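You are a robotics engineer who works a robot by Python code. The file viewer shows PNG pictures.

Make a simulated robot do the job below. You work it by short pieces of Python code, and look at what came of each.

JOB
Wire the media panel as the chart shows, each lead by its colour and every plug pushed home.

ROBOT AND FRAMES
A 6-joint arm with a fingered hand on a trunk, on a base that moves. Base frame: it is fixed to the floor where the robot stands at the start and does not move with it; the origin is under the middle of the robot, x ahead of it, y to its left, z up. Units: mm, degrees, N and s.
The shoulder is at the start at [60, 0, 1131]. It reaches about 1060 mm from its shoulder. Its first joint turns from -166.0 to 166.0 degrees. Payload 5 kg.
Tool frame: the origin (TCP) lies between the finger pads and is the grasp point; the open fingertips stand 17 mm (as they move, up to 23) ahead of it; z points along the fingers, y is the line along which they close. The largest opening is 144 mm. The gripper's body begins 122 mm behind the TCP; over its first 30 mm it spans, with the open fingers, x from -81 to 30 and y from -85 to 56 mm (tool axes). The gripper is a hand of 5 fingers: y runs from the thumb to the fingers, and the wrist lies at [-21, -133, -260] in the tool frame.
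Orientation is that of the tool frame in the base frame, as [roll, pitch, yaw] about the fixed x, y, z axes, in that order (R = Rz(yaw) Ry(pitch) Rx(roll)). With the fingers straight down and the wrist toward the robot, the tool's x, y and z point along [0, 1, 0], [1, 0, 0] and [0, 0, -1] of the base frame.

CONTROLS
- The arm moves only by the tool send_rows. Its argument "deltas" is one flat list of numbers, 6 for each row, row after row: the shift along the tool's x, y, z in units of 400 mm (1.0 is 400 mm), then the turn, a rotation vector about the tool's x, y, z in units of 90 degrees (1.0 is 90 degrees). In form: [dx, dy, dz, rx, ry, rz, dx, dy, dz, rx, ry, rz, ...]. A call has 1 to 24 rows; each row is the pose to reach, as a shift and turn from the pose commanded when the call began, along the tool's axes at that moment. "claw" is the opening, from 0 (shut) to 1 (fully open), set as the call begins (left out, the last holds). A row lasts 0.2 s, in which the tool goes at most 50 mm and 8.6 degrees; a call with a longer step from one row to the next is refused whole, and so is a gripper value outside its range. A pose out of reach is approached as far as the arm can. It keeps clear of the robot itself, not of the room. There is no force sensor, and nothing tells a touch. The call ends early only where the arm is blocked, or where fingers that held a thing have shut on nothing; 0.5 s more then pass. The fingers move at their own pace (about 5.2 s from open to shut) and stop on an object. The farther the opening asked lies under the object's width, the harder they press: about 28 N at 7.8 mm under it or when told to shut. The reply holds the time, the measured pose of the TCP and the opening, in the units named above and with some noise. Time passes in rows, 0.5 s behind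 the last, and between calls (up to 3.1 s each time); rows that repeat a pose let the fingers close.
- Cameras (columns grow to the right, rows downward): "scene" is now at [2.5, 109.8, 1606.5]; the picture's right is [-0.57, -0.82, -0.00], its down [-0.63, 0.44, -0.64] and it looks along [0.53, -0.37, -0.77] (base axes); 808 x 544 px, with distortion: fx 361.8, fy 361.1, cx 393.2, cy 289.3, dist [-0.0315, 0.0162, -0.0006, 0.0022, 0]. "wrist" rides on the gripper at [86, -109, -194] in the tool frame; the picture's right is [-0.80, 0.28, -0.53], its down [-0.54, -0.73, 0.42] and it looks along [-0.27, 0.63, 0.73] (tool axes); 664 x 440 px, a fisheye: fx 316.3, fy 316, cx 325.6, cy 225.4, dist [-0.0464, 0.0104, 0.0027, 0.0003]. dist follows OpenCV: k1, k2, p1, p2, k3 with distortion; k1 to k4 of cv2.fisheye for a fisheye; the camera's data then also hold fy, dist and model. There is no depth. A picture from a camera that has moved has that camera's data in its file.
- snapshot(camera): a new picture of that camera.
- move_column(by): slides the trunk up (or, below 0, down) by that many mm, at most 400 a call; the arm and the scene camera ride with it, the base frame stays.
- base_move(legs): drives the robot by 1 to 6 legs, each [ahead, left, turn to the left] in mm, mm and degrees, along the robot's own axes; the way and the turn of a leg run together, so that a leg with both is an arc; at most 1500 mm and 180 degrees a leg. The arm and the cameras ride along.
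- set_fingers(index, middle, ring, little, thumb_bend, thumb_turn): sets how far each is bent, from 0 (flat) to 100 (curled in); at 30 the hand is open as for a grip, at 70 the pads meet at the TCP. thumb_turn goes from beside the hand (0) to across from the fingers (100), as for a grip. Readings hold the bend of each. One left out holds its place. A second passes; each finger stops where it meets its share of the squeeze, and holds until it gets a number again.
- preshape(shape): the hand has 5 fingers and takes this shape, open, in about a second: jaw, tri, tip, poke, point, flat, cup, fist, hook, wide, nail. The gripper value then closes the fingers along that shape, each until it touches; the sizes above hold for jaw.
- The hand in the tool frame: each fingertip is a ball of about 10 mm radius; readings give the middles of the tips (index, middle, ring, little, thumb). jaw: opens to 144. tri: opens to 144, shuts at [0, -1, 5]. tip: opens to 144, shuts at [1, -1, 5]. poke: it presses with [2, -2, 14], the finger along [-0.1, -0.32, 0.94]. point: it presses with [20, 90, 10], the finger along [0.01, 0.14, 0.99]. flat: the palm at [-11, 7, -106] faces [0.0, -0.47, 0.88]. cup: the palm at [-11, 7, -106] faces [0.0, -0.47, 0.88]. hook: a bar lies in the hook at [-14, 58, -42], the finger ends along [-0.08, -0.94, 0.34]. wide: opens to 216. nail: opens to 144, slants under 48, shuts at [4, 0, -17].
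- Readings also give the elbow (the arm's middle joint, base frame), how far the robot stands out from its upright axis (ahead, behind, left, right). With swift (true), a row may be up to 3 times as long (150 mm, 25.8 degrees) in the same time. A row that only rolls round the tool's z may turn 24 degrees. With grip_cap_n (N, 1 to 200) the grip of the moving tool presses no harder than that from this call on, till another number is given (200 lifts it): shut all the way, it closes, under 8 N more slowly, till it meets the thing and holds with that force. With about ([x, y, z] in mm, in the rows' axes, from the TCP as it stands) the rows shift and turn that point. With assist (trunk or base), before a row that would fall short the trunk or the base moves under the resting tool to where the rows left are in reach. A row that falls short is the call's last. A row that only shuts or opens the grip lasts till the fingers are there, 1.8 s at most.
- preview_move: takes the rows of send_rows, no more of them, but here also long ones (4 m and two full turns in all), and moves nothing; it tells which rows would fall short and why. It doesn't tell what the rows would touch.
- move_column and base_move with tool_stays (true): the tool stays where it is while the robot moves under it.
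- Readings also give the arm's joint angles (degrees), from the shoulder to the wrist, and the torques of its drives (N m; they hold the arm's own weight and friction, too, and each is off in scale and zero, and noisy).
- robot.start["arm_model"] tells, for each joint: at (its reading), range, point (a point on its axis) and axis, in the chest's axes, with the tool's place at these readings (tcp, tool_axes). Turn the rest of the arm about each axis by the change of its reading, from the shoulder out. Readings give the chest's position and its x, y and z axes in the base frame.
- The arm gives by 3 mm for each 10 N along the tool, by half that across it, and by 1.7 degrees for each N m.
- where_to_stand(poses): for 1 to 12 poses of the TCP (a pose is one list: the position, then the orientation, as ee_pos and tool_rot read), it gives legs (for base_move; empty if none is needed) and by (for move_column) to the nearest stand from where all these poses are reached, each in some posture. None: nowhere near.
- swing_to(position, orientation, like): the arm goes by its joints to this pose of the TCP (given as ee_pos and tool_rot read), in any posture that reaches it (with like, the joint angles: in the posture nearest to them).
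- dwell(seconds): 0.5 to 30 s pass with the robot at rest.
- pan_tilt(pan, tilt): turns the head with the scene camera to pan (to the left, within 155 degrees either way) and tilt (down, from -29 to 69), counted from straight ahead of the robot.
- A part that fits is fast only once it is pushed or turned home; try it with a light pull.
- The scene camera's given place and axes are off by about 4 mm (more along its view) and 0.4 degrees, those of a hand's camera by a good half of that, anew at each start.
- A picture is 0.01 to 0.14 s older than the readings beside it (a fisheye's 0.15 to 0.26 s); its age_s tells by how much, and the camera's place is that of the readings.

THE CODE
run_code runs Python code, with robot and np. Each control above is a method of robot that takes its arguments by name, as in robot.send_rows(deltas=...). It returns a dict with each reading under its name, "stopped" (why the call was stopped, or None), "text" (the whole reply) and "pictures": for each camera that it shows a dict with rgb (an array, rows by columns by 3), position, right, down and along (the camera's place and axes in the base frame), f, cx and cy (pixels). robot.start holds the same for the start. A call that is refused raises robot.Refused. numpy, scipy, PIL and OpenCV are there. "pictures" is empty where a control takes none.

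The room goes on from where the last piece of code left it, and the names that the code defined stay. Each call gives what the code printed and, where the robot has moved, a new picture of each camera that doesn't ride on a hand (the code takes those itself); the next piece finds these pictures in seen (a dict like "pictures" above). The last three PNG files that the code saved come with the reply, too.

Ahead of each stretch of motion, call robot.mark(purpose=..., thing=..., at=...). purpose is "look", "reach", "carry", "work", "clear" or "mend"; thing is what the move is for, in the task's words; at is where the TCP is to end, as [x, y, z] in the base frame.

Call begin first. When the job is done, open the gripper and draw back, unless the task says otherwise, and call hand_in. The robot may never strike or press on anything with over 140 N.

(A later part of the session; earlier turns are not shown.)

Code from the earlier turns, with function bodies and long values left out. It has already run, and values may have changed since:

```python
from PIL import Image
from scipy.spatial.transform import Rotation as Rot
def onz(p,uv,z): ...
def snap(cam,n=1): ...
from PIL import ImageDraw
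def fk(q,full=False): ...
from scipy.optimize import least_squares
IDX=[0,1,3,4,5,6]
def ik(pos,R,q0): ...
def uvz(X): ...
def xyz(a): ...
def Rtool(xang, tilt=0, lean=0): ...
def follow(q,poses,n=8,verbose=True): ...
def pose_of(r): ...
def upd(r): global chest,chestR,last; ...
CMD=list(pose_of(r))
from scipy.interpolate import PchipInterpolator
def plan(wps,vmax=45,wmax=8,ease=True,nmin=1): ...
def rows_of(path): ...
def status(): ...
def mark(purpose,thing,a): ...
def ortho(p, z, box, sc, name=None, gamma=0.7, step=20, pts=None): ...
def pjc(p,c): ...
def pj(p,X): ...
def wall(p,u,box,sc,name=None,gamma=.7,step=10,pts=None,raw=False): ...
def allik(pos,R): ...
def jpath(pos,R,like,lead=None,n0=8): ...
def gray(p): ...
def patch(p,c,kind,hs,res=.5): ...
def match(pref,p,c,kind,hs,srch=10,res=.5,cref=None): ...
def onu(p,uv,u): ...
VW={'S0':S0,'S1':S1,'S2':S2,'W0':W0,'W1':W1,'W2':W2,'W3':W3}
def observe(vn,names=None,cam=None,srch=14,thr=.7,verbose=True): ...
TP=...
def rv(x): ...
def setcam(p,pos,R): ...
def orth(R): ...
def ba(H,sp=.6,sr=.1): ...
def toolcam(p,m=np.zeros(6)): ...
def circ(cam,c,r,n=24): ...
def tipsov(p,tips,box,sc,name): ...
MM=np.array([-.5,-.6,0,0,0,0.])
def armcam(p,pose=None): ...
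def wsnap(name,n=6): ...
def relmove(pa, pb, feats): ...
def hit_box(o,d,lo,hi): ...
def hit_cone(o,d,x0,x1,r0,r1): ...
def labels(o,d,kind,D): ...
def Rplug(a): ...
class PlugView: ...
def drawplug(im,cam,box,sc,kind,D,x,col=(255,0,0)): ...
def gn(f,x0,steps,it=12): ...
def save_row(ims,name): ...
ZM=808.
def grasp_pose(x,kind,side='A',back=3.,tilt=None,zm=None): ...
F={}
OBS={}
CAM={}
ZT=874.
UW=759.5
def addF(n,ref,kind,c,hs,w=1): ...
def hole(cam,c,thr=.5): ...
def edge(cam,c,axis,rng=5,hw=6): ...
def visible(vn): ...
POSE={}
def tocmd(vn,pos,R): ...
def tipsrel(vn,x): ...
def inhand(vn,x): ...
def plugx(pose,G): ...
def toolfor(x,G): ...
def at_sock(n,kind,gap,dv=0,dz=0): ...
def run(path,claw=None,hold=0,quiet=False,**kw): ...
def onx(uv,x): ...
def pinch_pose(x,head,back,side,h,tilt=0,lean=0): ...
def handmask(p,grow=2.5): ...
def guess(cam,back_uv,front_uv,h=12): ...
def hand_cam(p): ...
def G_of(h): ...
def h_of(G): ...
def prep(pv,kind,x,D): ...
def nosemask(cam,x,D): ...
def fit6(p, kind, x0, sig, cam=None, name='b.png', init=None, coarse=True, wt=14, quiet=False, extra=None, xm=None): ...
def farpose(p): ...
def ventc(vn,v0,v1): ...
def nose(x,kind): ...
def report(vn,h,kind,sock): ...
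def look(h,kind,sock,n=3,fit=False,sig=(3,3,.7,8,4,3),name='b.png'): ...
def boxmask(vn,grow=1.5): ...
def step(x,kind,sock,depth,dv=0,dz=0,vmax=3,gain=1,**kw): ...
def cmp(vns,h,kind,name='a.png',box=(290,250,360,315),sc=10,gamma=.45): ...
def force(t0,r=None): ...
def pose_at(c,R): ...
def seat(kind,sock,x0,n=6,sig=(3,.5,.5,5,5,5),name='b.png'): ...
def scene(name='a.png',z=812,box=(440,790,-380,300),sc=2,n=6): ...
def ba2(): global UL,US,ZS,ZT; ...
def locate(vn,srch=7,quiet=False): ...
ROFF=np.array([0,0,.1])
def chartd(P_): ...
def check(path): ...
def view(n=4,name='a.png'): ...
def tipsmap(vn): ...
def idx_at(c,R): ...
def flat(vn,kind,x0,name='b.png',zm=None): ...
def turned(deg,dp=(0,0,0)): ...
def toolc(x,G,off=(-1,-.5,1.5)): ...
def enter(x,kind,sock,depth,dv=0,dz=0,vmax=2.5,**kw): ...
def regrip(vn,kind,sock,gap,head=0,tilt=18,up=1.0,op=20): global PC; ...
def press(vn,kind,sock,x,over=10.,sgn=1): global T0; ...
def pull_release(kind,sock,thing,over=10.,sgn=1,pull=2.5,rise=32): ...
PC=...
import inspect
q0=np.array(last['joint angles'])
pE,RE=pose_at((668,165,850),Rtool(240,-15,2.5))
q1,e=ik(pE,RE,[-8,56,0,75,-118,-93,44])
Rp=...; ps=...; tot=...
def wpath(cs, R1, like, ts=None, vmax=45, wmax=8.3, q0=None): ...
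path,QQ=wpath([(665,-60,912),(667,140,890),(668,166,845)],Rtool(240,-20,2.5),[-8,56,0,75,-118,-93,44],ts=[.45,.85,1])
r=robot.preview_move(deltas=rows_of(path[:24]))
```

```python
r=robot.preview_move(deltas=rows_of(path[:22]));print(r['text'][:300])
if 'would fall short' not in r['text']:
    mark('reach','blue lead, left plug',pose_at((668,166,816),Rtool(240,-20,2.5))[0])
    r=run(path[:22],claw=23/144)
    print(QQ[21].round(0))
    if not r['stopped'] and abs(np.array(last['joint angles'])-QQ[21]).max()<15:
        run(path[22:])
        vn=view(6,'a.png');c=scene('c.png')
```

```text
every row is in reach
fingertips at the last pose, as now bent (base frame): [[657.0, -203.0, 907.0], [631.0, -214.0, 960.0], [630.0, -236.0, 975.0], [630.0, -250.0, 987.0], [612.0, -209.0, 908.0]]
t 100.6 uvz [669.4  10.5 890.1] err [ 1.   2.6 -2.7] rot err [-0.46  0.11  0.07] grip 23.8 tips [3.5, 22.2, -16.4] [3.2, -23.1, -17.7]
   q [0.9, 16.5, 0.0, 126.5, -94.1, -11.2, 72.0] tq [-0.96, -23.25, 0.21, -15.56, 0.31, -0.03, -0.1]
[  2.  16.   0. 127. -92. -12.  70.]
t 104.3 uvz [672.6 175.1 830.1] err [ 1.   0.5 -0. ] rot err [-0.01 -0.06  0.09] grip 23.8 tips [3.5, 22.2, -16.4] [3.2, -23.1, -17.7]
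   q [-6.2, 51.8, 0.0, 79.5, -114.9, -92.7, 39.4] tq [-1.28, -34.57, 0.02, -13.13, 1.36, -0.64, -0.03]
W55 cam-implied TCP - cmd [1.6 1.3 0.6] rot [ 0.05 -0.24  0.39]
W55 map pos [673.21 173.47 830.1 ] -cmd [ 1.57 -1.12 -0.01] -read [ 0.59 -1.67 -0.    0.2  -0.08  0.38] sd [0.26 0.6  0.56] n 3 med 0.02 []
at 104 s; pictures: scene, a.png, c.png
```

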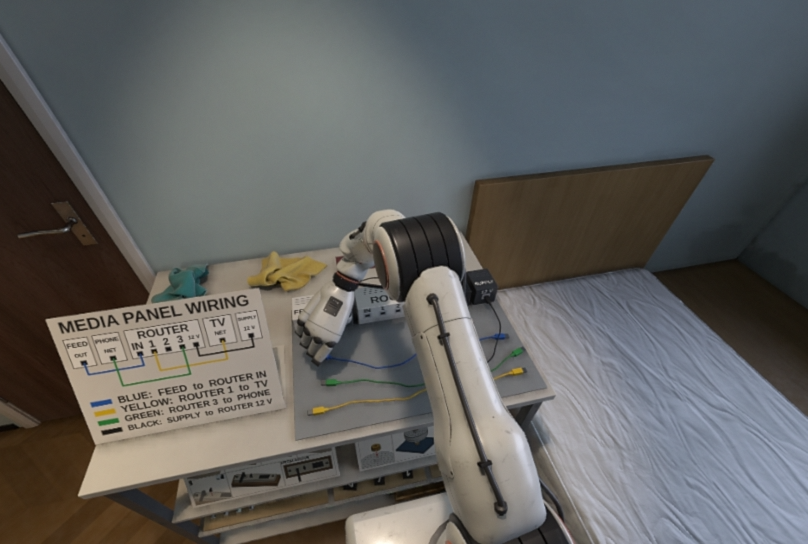

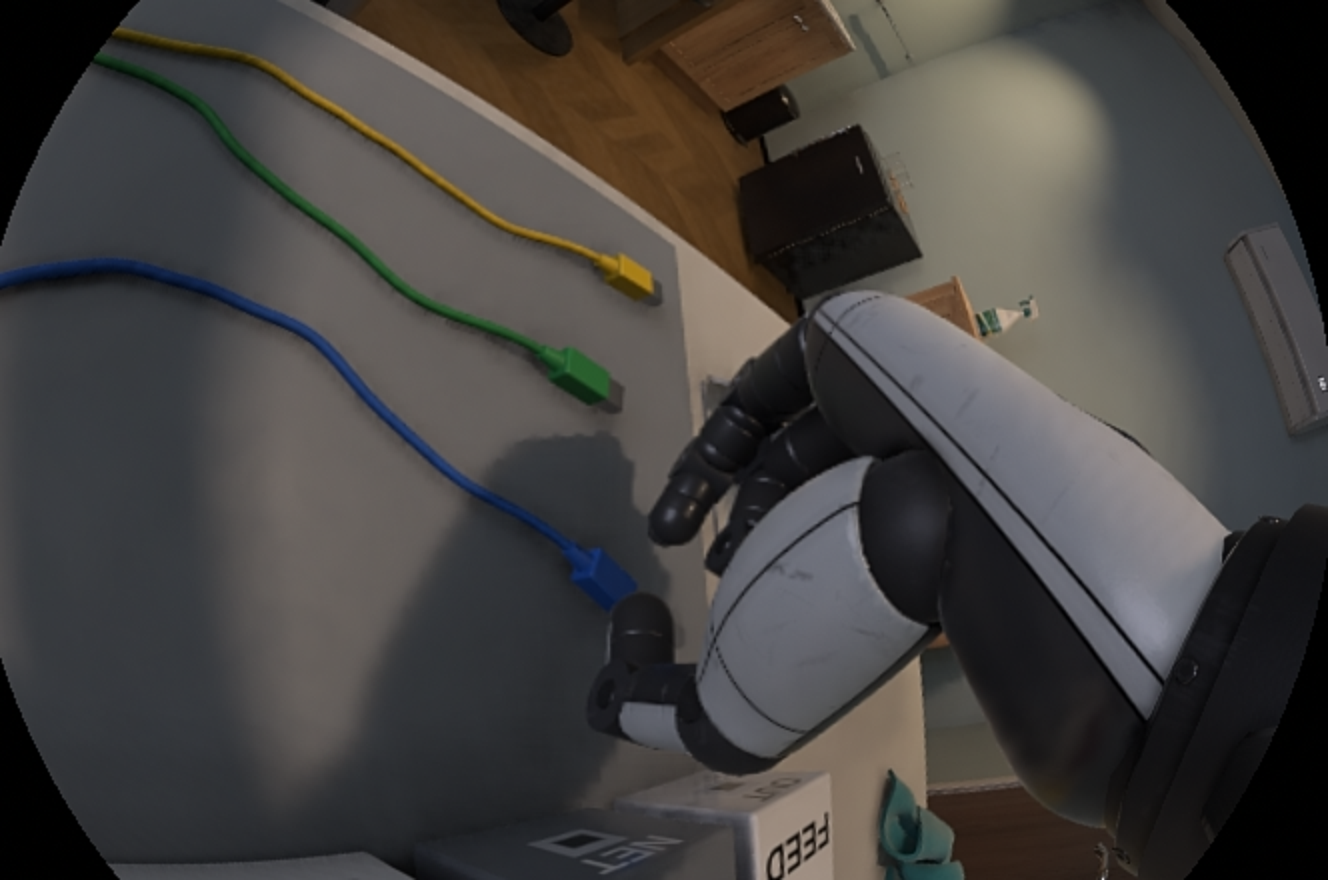

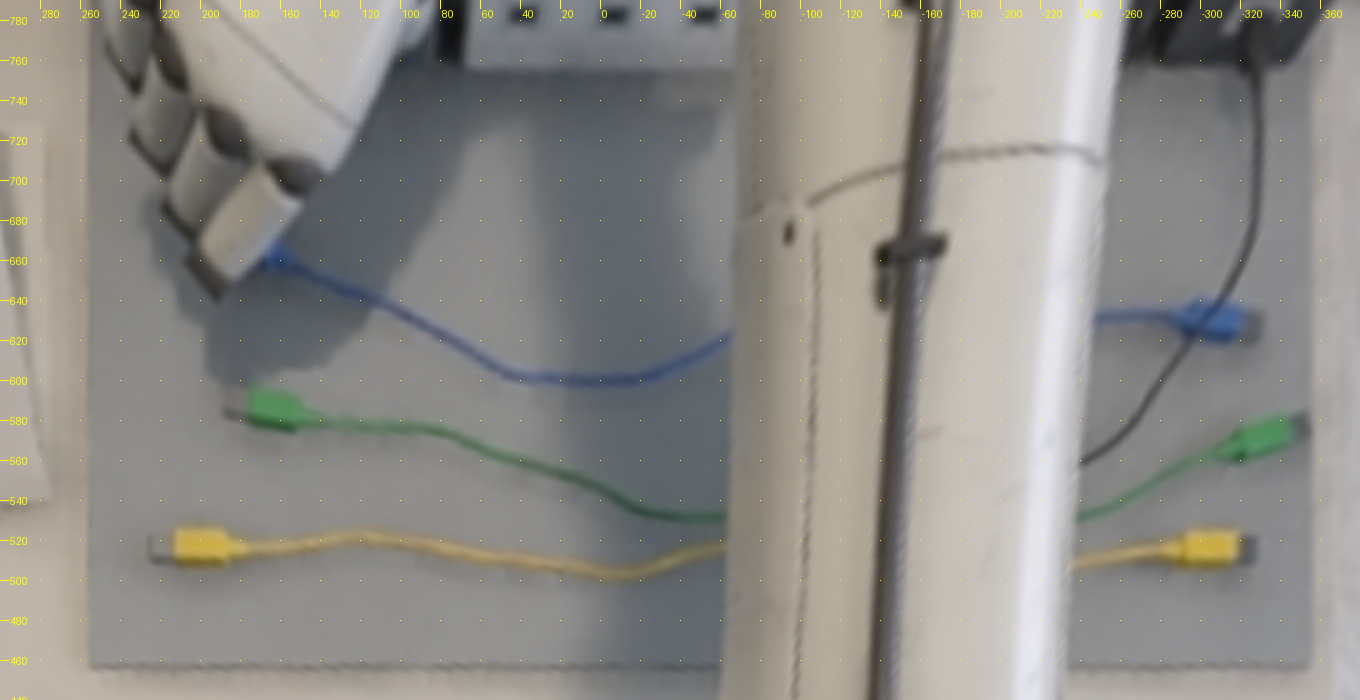

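```python
x=flat(vn,'rj',[672,173,813,60,0,0],name='a.png')
xg=flat(vn,'rj',[585,163,813,85,0,0],name='b.png')
p=VW[vn];a=(255*(p['rgb']/255.)**.55).astype(np.uint8)
save_row([np.array(Image.fromarray(a).crop(b).resize((600,600),Image.BICUBIC)) for b in [(270,255,330,315),(262,160,322,220)]],'c.png')
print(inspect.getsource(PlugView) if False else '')
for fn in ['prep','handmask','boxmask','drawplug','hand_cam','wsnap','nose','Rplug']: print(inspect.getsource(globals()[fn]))
```

```text
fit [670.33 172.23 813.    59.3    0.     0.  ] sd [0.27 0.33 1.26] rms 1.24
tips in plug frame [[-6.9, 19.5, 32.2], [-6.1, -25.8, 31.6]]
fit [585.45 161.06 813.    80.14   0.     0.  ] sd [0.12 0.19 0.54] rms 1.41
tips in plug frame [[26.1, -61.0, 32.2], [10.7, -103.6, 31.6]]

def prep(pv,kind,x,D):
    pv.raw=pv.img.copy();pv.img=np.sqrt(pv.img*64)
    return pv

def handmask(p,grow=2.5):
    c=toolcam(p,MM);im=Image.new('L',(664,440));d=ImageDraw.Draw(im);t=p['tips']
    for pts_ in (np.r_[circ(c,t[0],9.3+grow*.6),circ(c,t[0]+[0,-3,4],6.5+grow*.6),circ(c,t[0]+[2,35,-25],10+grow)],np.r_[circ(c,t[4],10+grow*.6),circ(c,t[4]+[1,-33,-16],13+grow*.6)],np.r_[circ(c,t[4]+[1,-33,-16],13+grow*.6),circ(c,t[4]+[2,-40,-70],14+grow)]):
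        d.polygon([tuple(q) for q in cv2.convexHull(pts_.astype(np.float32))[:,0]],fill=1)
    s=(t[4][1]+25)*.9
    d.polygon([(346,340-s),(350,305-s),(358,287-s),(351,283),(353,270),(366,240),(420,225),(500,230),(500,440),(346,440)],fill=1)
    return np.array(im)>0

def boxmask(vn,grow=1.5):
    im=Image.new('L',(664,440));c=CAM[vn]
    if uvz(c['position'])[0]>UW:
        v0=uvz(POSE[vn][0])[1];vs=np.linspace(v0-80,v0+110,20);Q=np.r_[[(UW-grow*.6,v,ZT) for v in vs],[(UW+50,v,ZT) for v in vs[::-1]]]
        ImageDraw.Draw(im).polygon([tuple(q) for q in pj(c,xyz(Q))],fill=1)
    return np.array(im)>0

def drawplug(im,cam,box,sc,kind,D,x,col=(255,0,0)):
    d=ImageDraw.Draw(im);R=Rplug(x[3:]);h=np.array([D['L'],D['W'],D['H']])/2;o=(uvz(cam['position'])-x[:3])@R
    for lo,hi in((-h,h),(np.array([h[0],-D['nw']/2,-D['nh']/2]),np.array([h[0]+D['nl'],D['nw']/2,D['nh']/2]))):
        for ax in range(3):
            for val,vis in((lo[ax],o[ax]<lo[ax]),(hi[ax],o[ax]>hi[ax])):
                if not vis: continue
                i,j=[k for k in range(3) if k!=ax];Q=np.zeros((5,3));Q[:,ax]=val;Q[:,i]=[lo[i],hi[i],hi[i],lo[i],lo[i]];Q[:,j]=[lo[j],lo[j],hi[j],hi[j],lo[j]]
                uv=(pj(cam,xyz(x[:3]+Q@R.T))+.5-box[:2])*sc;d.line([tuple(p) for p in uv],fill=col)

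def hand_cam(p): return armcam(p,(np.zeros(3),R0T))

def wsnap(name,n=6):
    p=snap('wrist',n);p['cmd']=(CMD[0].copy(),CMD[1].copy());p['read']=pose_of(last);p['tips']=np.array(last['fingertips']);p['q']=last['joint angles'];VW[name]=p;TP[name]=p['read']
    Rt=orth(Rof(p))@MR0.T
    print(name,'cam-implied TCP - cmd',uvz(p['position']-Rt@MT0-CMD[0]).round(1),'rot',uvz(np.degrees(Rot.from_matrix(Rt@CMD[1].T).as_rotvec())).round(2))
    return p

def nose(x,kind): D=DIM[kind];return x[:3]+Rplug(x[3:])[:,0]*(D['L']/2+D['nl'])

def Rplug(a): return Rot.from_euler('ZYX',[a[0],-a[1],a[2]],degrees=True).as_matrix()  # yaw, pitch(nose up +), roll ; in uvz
at 104 s; pictures: a.png, b.png, c.png
```

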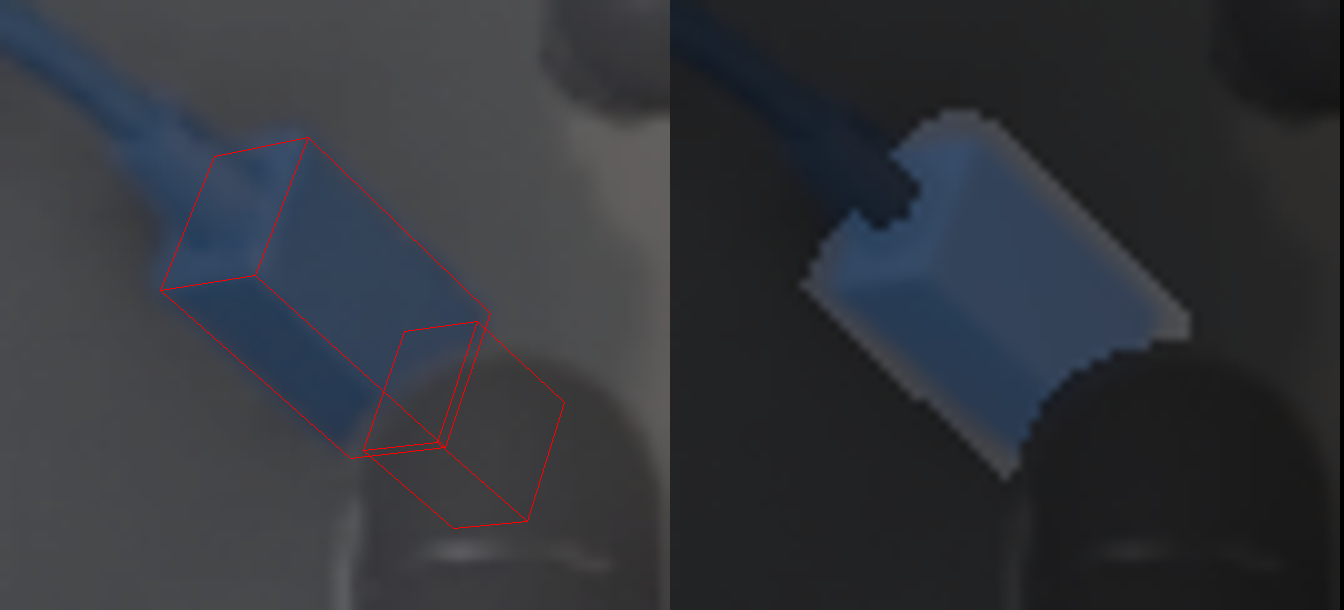

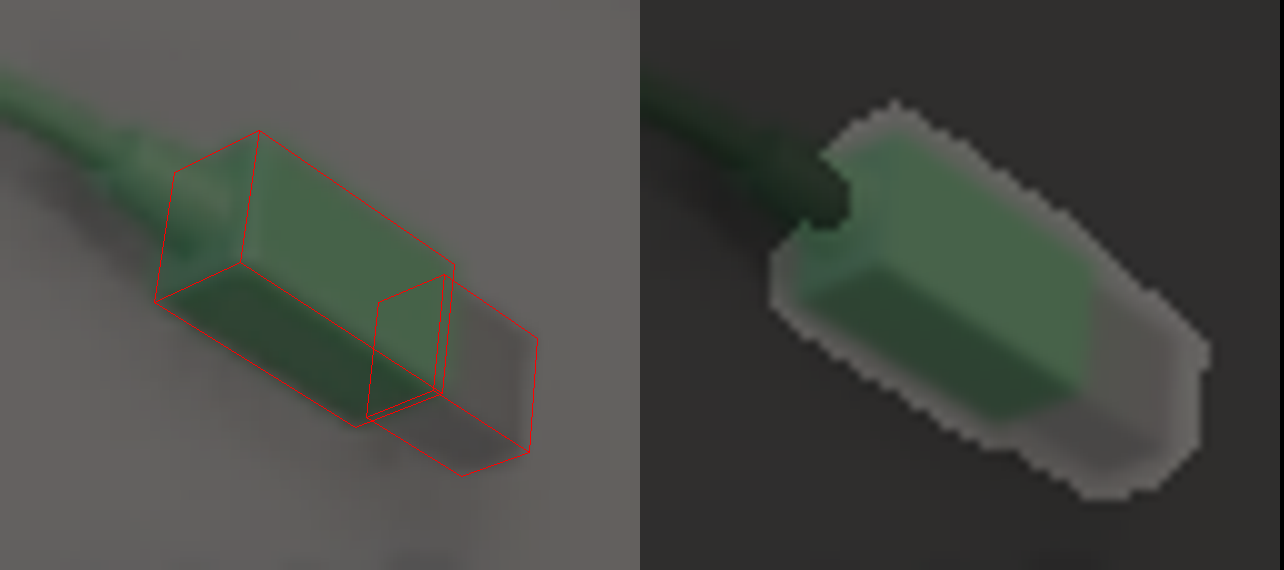

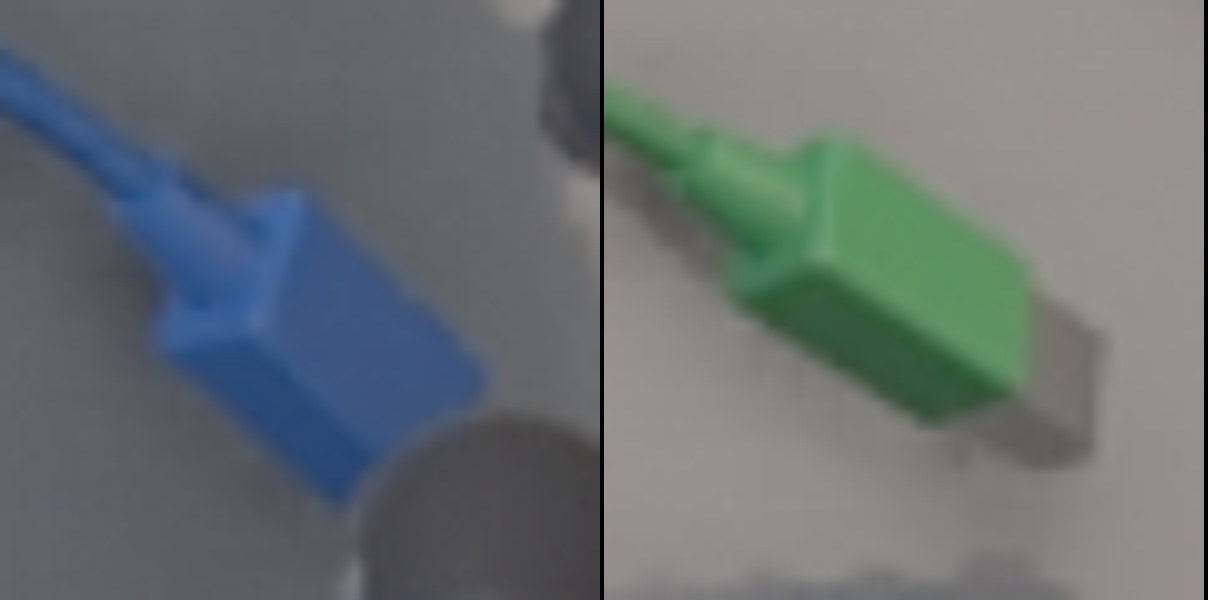

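```python
PC=np.array([3.6,-.5,-17.2]);xg0=xg.copy()
tp=tocmd(vn,*pinch_pose(x,x[3]+180-1,5,0,6.3,-20,2.5));T0=last['joint torques']
run(plan([tp],vmax=12),claw=23/144);print(force(T0))
vn=view(6,'a.png');x=flat(vn,'rj',x)
```

```text
t 105.2 uvz [672.3 177.4 803.2] err [ 2.2 -0.2  3.8] rot err [0.02 0.12 0.23] grip 25.4 tips [3.5, 22.2, -16.4] [2.7, -21.8, -19.3]
   q [-6.2, 54.3, 0.0, 79.7, -115.0, -88.9, 37.7] tq [-1.72, -30.05, -0.07, -10.9, 0.7, -0.03, -0.04]
[ 0.25  0.93 -8.83]
W56 cam-implied TCP - cmd [1.2 0.1 1.6] rot [ 0.01 -0.14  0.38]
W56 map pos [671.28 176.9  806.43] -cmd [ 1.19 -0.64  7.02] -read [-0.99 -0.45  3.23  0.01 -0.28  0.65] sd [0.42 1.24 0.74] n 2 med 0.05 []
fit [670.75 171.94 813.    59.62   0.     0.  ] sd [0.15 0.22 0.55] rms 1.53
tips in plug frame [[-4.0, 23.8, 8.6], [-4.9, -20.3, 9.7]]
at 105 s; pictures: scene, a.png, b.png
```

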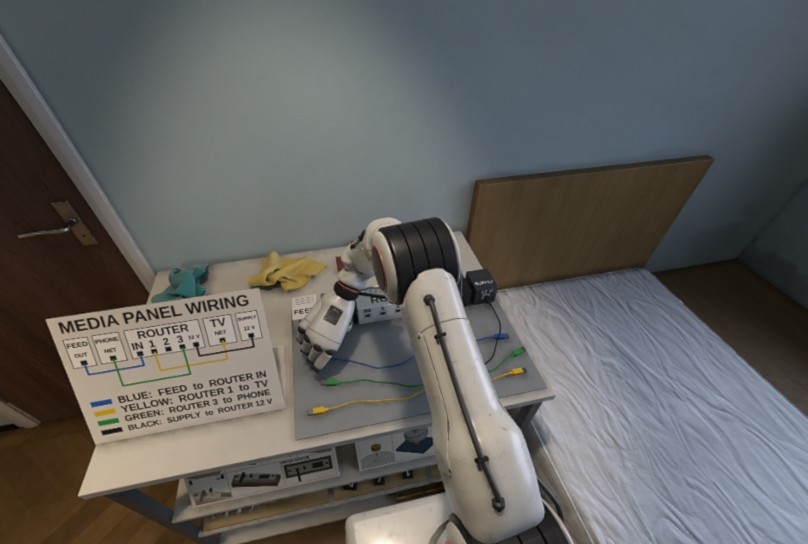

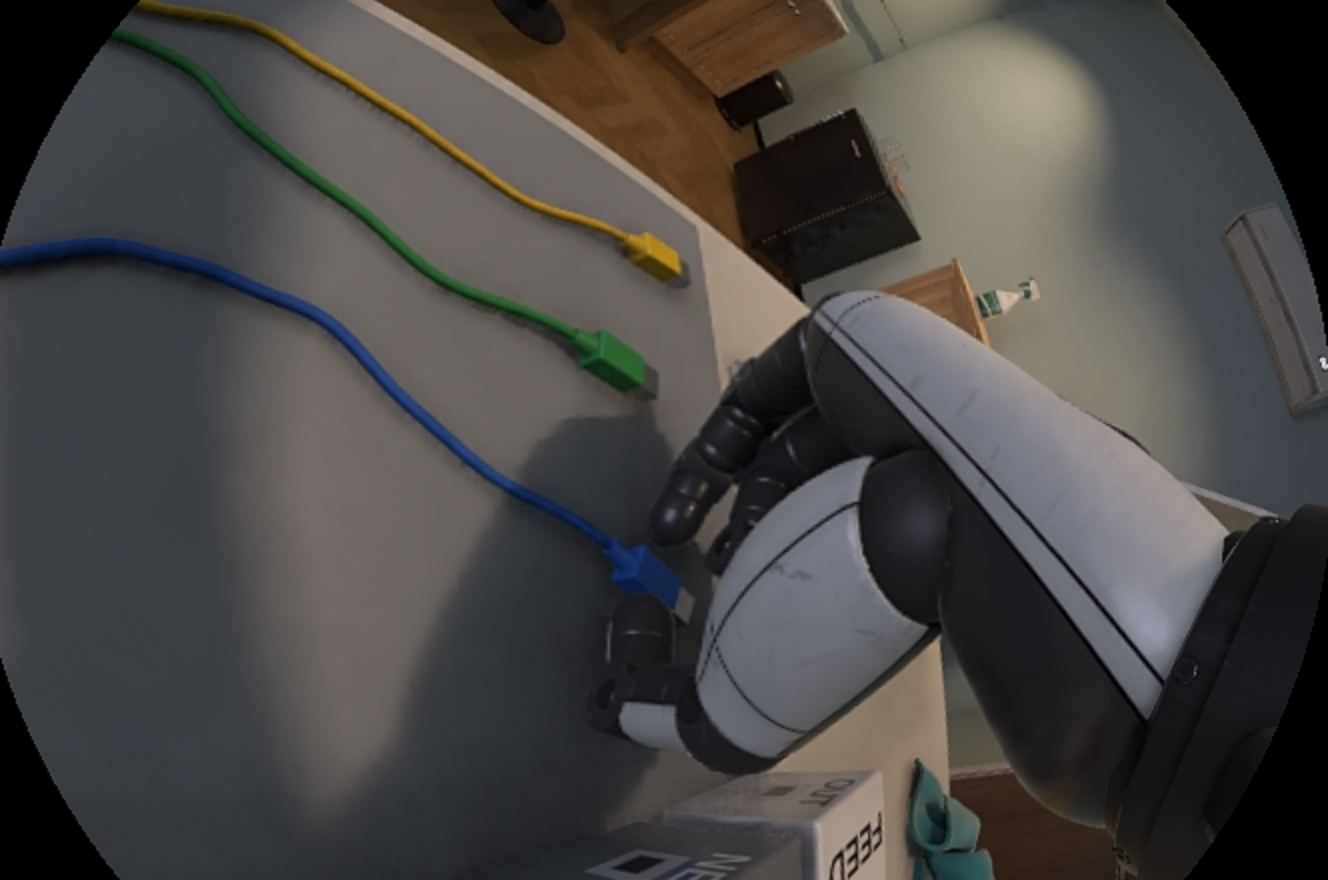

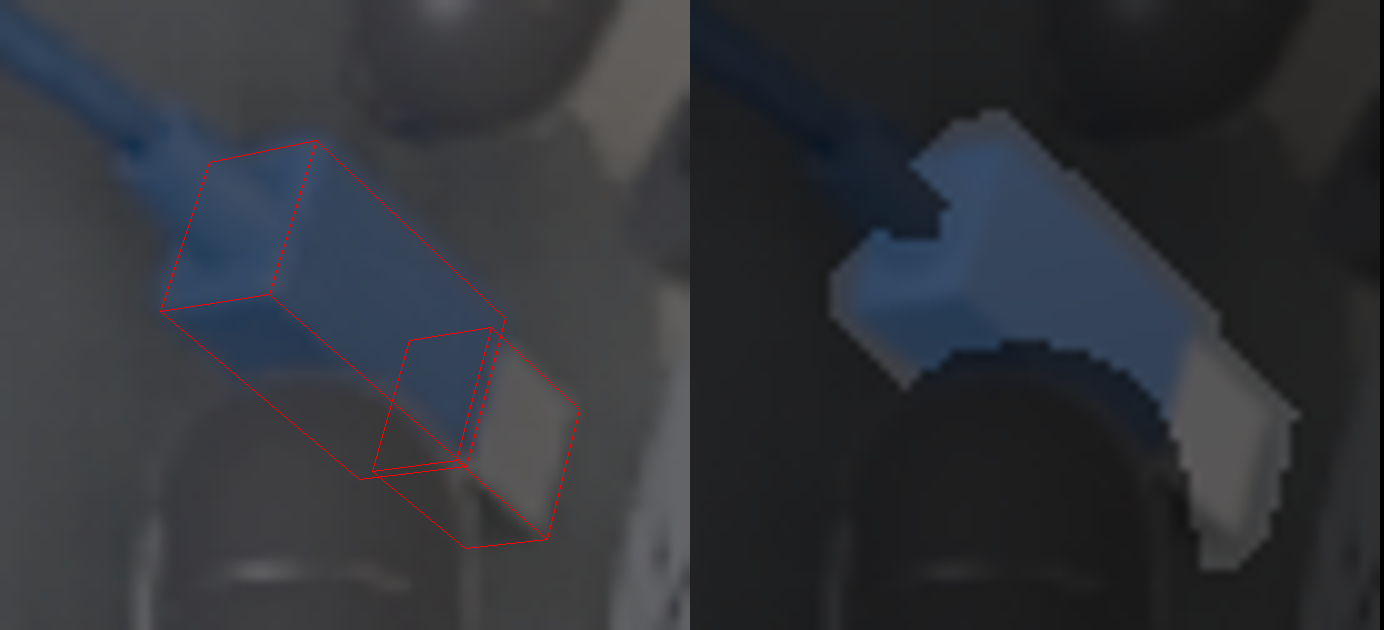

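```python
for v in VW:
    if v in POSE and 'tips' in VW[v]:
        t=tipsmap(v)
        if t[:,2].min()<826: print(v,(t[:,2]-ZM).round(1),VW[v]['tips'][[0,4]].tolist(),'pos-cmd',uvz(POSE[v][0]-VW[v]['cmd'][0]).round(1),'z',uvz(POSE[v][1][:,2]).round(2))
xg=flat(vn,'rj',xg0,name=None)
for v in('W55','W56'): xy=flat(v,'rj',[517,198,813,90,0,0],name=None)
save_row([np.array(Image.fromarray((255*np.clip(VW[v]['rgb']/110.,0,1)**.7).astype(np.uint8)).crop((270,230,400,400)).resize((780,1020),Image.BICUBIC)) for v in('W55','W56')],'a.png')
```

```text
W4 [10.9 12.7] [[2.0, 13.2, 6.6], [0.5, -13.6, 4.4]] pos-cmd [ 0.4 -1.5 -0.2] z [ 0.25  0.01 -0.97]
W5 [ 9.4 10.9] [[2.0, 13.2, 6.6], [0.1, -13.5, 4.7]] pos-cmd [-0.1  0.   6.9] z [ 0.26  0.01 -0.97]
W8 [10.7 11.6] [[3.5, 22.0, 5.8], [0.4, -23.0, 4.2]] pos-cmd [-0.4 -0.5  0.8] z [ 0.09 -0.34 -0.94]
W9 [10.4 10.5] [[5.5, 17.4, 6.4], [0.5, -16.2, 5.0]] pos-cmd [1.8 0.4 2.2] z [ 0.09 -0.34 -0.94]
W10 [11.  12.2] [[0.9, 15.1, 4.8], [-1.7, -13.0, 2.8]] pos-cmd [ 0.4 -1.5  1.5] z [ 0.09 -0.34 -0.94]
W14 [12.9 15.1] [[4.6, 20.9, -16.3], [3.0, -21.5, -18.5]] pos-cmd [0.3 1.8 0.1] z [ 0.  0. -1.]
W15 [11.5 14.4] [[3.4, 20.8, -15.5], [3.0, -21.5, -18.5]] pos-cmd [ 0.9  2.3 -0.8] z [-0.   -0.01 -1.  ]
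W16 [ 9.8 11.6] [[4.9, 14.1, -16.2], [2.1, -17.5, -17.9]] pos-cmd [ 0.9  1.1 -0.9] z [ 0. -0. -1.]
W17 [ 8.9 10. ] [[3.2, 20.1, -16.5], [3.5, -20.5, -17.6]] pos-cmd [-0.   1.5  0.9] z [ 0.   -0.01 -1.  ]
W18 [7.8 9.2] [[4.6, 15.0, -16.0], [3.8, -17.6, -17.4]] pos-cmd [0.1 1.1 0.2] z [ 0.   -0.01 -1.  ]
W34 [10.4 11.6] [[2.7, 21.5, -14.8], [3.9, -22.2, -18.0]] pos-cmd [ 3.1 -1.4 -0.8] z [ 0.04 -0.02 -1.  ]
W36 [10.5 12.2] [[2.7, 21.5, -14.8], [2.8, -22.9, -18.3]] pos-cmd [ 2.4 -0.  -1.2] z [ 0.03 -0.02 -1.  ]
W37 [8.  9.5] [[2.7, 21.5, -14.8], [2.8, -22.9, -18.3]] pos-cmd [ 1.2 -0.5 -1.1] z [ 0.04 -0.02 -1.  ]
W38 [8.5 8. ] [[2.9, 22.0, -16.1], [2.8, -21.9, -17.7]] pos-cmd [ 1.9 -0.3  0.3] z [ 0.04 -0.02 -1.  ]
W39 [7.7 7.9] [[3.6, 14.6, -15.9], [2.8, -18.4, -17.6]] pos-cmd [ 2.  -0.2  0.1] z [ 0.04 -0.02 -1.  ]
W56 [13.6 14.7] [[3.5, 22.2, -16.4], [2.7, -21.8, -19.3]] pos-cmd [ 1.2 -0.6  7. ] z [ 0.14  0.31 -0.94]
fit [586.77 161.21 813.    79.79   0.     0.  ] sd [0.11 0.19 0.48] rms 1.43
tips in plug frame [[29.9, -57.1, 8.6], [13.8, -98.1, 9.7]]
fit [516.9  197.78 813.    90.29   0.     0.  ] sd [0.17 0.28 0.78] rms 2.31
tips in plug frame [[-22.1, -133.0, 32.2], [-44.8, -172.3, 31.6]]
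fit [519.24 197.63 813.    90.57   0.     0.  ] sd [0.16 0.28 0.69] rms 2.26
tips in plug frame [[-18.4, -128.8, 8.6], [-41.9, -166.1, 9.7]]
at 105 s; pictures: a.png
```

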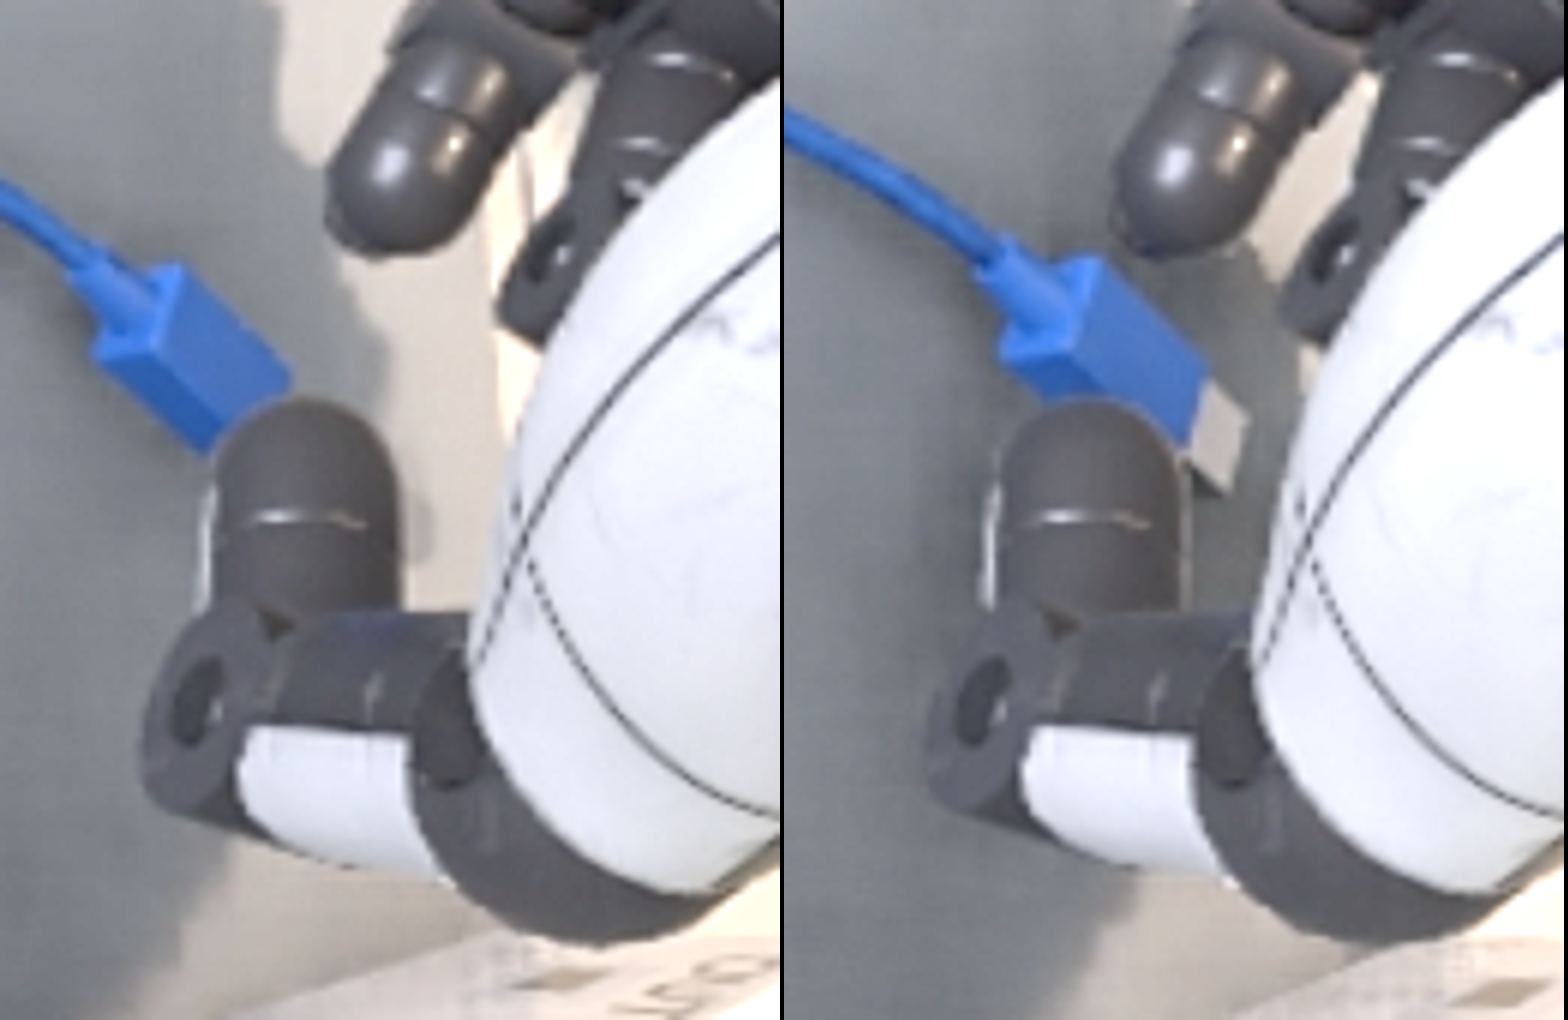

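```python
PX={}
for v in('W55','W56'):
    PX[v]=[flat(v,'rj',g,name=None) for g in([670.5,172,813,59.5,0,0],xg0,[518,198,813,90,0,0])]
    print([k for k in OBS if k[0]==v], visible(v))
ob={v:pj(CAM[v],xyz(np.array(PX[v])[:,:3])) for v in PX}
def Pd(v,d): return (TP[v][0]+xyz(d[:3]),rv(xyz(d[3:]))@TP[v][1])
def f(y):
    X=np.c_[y[12:].reshape(3,2),np.full(3,813.)];r=[]
    for i,v in enumerate(PX):
        d=y[6*i:6*i+6];c=armcam(VW[v],Pd(v,d));r+=list(((pj(c,xyz(X))-ob[v])/.15).ravel())
        for k in OBS:
            if k[0]==v: r+=list((pj(c,xyz([F[k[1]]['c']]))[0]-OBS[k])*F[k[1]]['w']/.3)
        r+=list(d[:3]/2)+list((d[3:]-ROFF)/[.4,.4,.6])
    return np.array(r)
s=least_squares(f,np.r_[np.zeros(12),np.array(PX['W55'])[:,:2].ravel()]);print(s.x,np.sqrt(np.diag(np.linalg.inv(s.jac.T@s.jac))),s.fun.round(1))
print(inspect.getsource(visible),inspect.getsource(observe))
im=Image.fromarray((255*(VW[vn]['rgb']/255.)**.6).astype(np.uint8)).crop((200,360,480,440)).resize((1400,400),Image.BICUBIC);d=ImageDraw.Draw(im)
for n in F:
    q=(pj(CAM[vn],xyz([F[n]['c']]))[0]+.5-[200,360])*5;d.ellipse([q[0]-2,q[1]-2,q[0]+2,q[1]+2],fill=(255,0,0))
for z in(ZM,ZT):
    q=(pj(CAM[vn],xyz([(UW,v,z) for v in np.linspace(60,245,20)]))+.5-[200,360])*5;d.line([tuple(a) for a in q],fill=(0,255,0))
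im.save('a.png')
```

```text
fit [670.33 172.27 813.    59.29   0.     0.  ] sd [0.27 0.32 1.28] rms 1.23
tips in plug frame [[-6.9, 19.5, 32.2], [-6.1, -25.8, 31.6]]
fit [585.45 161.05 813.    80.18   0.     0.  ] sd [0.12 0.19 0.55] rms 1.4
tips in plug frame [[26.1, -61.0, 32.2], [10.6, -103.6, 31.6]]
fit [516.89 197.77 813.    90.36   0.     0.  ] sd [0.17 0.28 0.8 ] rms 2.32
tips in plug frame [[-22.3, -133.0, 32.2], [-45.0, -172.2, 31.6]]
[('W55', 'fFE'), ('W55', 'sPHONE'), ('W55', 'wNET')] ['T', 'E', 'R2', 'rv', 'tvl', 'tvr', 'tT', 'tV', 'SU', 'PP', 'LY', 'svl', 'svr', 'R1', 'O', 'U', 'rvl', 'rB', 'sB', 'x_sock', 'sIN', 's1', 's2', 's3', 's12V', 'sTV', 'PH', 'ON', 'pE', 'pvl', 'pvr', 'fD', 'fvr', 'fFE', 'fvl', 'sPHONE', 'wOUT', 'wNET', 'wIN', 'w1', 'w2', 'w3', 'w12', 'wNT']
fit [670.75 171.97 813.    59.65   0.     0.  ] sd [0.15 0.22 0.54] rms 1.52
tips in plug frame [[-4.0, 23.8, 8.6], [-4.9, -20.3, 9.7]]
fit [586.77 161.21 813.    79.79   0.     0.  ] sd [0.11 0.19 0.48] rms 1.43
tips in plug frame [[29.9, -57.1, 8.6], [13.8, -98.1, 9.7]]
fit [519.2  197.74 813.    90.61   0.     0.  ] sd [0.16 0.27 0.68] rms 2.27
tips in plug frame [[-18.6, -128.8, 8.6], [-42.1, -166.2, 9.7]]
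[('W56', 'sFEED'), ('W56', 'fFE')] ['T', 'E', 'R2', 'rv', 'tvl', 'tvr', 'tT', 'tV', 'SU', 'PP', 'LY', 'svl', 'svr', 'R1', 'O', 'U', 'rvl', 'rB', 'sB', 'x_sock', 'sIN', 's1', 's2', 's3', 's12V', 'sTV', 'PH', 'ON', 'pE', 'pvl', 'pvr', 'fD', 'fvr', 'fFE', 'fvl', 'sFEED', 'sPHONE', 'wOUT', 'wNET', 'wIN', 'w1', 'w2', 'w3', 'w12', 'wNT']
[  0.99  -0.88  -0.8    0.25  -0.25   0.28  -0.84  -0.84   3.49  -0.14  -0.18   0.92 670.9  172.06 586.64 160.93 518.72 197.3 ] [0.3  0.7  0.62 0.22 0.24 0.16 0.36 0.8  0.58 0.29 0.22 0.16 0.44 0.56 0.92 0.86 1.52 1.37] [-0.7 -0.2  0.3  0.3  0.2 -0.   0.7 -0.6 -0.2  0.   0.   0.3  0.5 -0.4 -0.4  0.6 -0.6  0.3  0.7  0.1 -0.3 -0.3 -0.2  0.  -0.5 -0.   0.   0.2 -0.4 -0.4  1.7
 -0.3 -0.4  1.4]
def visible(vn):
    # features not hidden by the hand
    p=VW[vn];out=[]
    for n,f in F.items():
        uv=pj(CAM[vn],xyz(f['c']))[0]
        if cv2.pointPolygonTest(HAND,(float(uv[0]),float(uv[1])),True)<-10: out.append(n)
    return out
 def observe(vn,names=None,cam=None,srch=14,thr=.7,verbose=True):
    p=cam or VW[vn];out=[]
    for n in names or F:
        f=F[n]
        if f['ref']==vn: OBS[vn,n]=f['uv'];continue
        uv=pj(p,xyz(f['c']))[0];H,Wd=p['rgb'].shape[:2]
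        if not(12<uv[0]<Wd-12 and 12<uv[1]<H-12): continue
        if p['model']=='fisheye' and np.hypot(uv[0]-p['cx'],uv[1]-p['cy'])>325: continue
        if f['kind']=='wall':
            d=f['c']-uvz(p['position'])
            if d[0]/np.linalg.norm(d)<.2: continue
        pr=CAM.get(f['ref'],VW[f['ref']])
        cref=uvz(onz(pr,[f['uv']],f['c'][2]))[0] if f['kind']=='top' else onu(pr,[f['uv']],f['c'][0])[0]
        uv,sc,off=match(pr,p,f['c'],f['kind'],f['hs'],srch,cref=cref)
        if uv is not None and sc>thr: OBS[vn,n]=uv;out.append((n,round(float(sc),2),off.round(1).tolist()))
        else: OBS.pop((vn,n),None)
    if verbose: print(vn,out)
at 105 s; pictures: a.png
```

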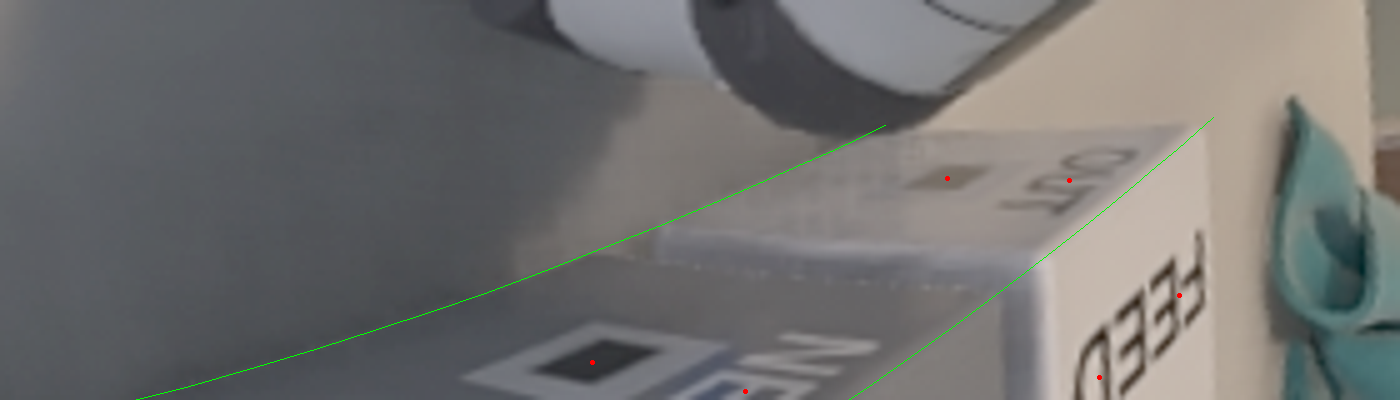

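```python
print({k:v for k,v in last.items() if k not in('pictures','text')})
p=VW[vn];c=toolcam(p,MM)
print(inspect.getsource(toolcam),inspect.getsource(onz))
for nm,uv in [('hinge face',(302.3,346.2)),('mid DIP face',(358.5,272.5))]:
    for z in (-15,-20,-25,-30,-40,-45,-50):
        q=onz(c,[uv],z)[0];print(nm,q.round(1),'height',(uvz(POSE[vn][0]+POSE[vn][1]@q)[2]-ZM).round(1))
ps=snap('scene',8);Image.fromarray((255*(ps['rgb']/255.)**.7).astype(np.uint8)).crop((280,270,380,390)).resize((1000,1200),Image.BICUBIC).save('a.png')
```

```text
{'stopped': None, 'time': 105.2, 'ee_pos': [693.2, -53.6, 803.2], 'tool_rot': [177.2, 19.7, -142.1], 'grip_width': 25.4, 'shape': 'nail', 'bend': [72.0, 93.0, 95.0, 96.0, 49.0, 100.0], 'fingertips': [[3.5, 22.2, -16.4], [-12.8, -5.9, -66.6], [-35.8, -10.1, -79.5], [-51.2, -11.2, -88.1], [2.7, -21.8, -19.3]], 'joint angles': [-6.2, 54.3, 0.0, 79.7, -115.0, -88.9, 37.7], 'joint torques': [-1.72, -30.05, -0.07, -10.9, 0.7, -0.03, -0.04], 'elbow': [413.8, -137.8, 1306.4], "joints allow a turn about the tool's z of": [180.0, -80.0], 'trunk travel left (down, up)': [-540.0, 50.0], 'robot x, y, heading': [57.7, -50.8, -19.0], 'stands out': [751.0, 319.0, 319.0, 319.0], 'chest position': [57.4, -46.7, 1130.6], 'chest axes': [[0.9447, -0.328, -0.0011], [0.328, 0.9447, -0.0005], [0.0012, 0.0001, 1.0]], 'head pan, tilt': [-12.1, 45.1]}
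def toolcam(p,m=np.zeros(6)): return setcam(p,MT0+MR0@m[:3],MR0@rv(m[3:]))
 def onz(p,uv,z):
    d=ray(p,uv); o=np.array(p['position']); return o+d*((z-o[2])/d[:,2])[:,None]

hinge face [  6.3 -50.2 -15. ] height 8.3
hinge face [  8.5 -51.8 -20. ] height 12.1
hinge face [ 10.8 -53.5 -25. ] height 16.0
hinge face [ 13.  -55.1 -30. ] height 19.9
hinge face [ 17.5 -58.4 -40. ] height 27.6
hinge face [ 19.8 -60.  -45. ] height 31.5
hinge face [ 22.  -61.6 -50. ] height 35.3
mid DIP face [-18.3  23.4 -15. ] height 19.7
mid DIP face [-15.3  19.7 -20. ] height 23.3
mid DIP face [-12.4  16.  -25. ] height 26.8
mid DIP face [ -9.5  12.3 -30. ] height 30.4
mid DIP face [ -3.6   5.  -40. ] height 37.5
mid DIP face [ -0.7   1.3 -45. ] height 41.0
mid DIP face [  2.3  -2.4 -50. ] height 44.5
at 105 s; pictures: a.png
```

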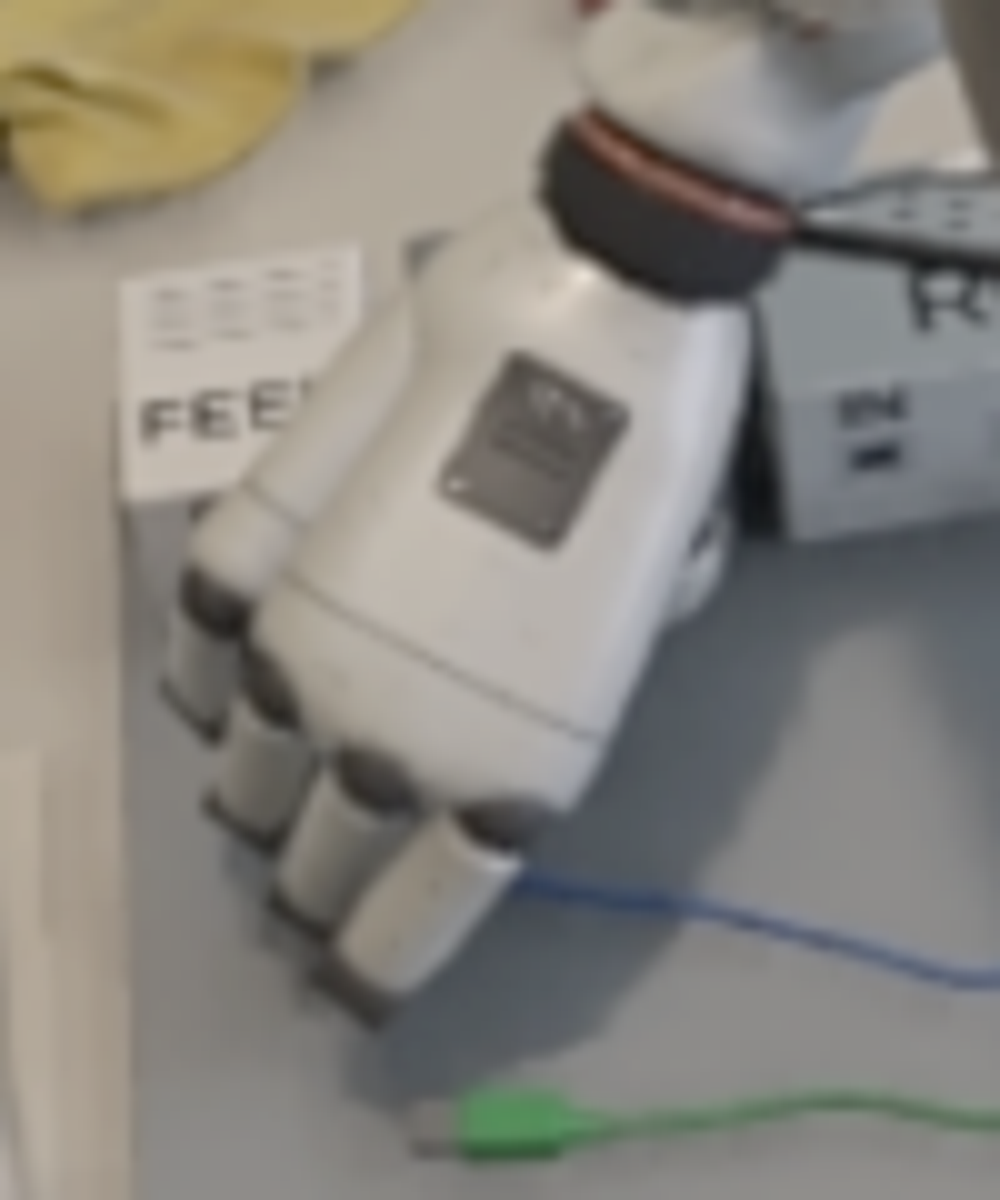

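```python
qc,_=ik(CMD[0],CMD[1],last['joint angles']);qc0,_=ik(*VW['W55']['cmd'],VW['W55']['q'])
print('q-cmd now',np.array(last['joint angles'])-qc,'before',np.array(VW['W55']['q'])-qc0)
print('fk diff',uvz(fk(np.array(VW['W56']['q']))[0]-fk(np.array(VW['W55']['q']))[0]),'cmd diff',uvz(CMD[0]-VW['W55']['cmd'][0]))
q=np.array(last['joint angles']);p0,R0=fk(q);J=[]
for i in IDX:
    q2=q.copy();q2[i]+=.1;p1,R1=fk(q2);J.append(np.r_[uvz(p1-p0)/1000,uvz(Rot.from_matrix(R1@R0.T).as_rotvec())]/np.radians(.1))
J=np.array(J);print(J.round(3));dt=(np.array(last['joint torques'])-T0)[IDX];print(dt)
w_=1/np.array([.5,1,.6,.25,.25,.15]);s=np.linalg.lstsq(J[:,[2,3,4]]*w_[:,None],-dt*w_,rcond=None)[0];print(s,'dv',s[1]/s[0]*1000,'du',-s[2]/s[0]*1000)
for i in range(6):
    r=robot.snapshot(camera='wrist');print([r.get(k) for k in('ee_pos','joint torques')])
x0=np.array(x);xf=fit6(VW[vn],'rj',x0,[10,10,10,5,0,0],cam=CAM[vn],name='a.png');tipsrel(vn,xf)
xf=fit6(VW[vn],'rj',xg,[10,10,10,5,0,0],cam=CAM[vn],name=None)
```

```text
q-cmd now [-0.1   0.21  0.   -0.73  0.08 -0.7   0.71] before [-0.2   0.12  0.   -0.25 -0.06 -0.1   0.21]
fk diff [  0.01   2.28 -28.74] cmd diff [ -1.54   2.94 -30.69]
[[ 0.2  -0.54  0.   -0.   -0.   -1.  ]
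 [-0.33 -0.04 -0.56 -0.11  0.99 -0.  ]
 [-0.5  -0.06 -0.25 -0.11  0.99 -0.  ]
 [ 0.07  0.24  0.1   0.71  0.08 -0.7 ]
 [ 0.22  0.04 -0.05 -0.15 -0.39 -0.91]
 [-0.04 -0.04 -0.   -0.4   0.56 -0.72]]
[-0.44  4.52  2.23 -0.66  0.61 -0.01]
[ 8.49 -0.17  0.01] dv -20.336291149531696 du -1.545833542497291
[None, None]
[None, None]
[None, None]
[None, None]
[None, None]
[None, None]
fit [670.72 172.3  812.75  59.64   0.     0.  ] sd [0.17 0.68 0.54 0.54] rms 1.53
tips in plug frame [[-4.3, 23.6, 8.8], [-5.2, -20.5, 10.0]]
fit [586.56 161.54 812.67  79.95   0.     0.  ] sd [0.25 0.41 0.34 0.5 ] rms 1.42
at 105 s; pictures: a.png
```

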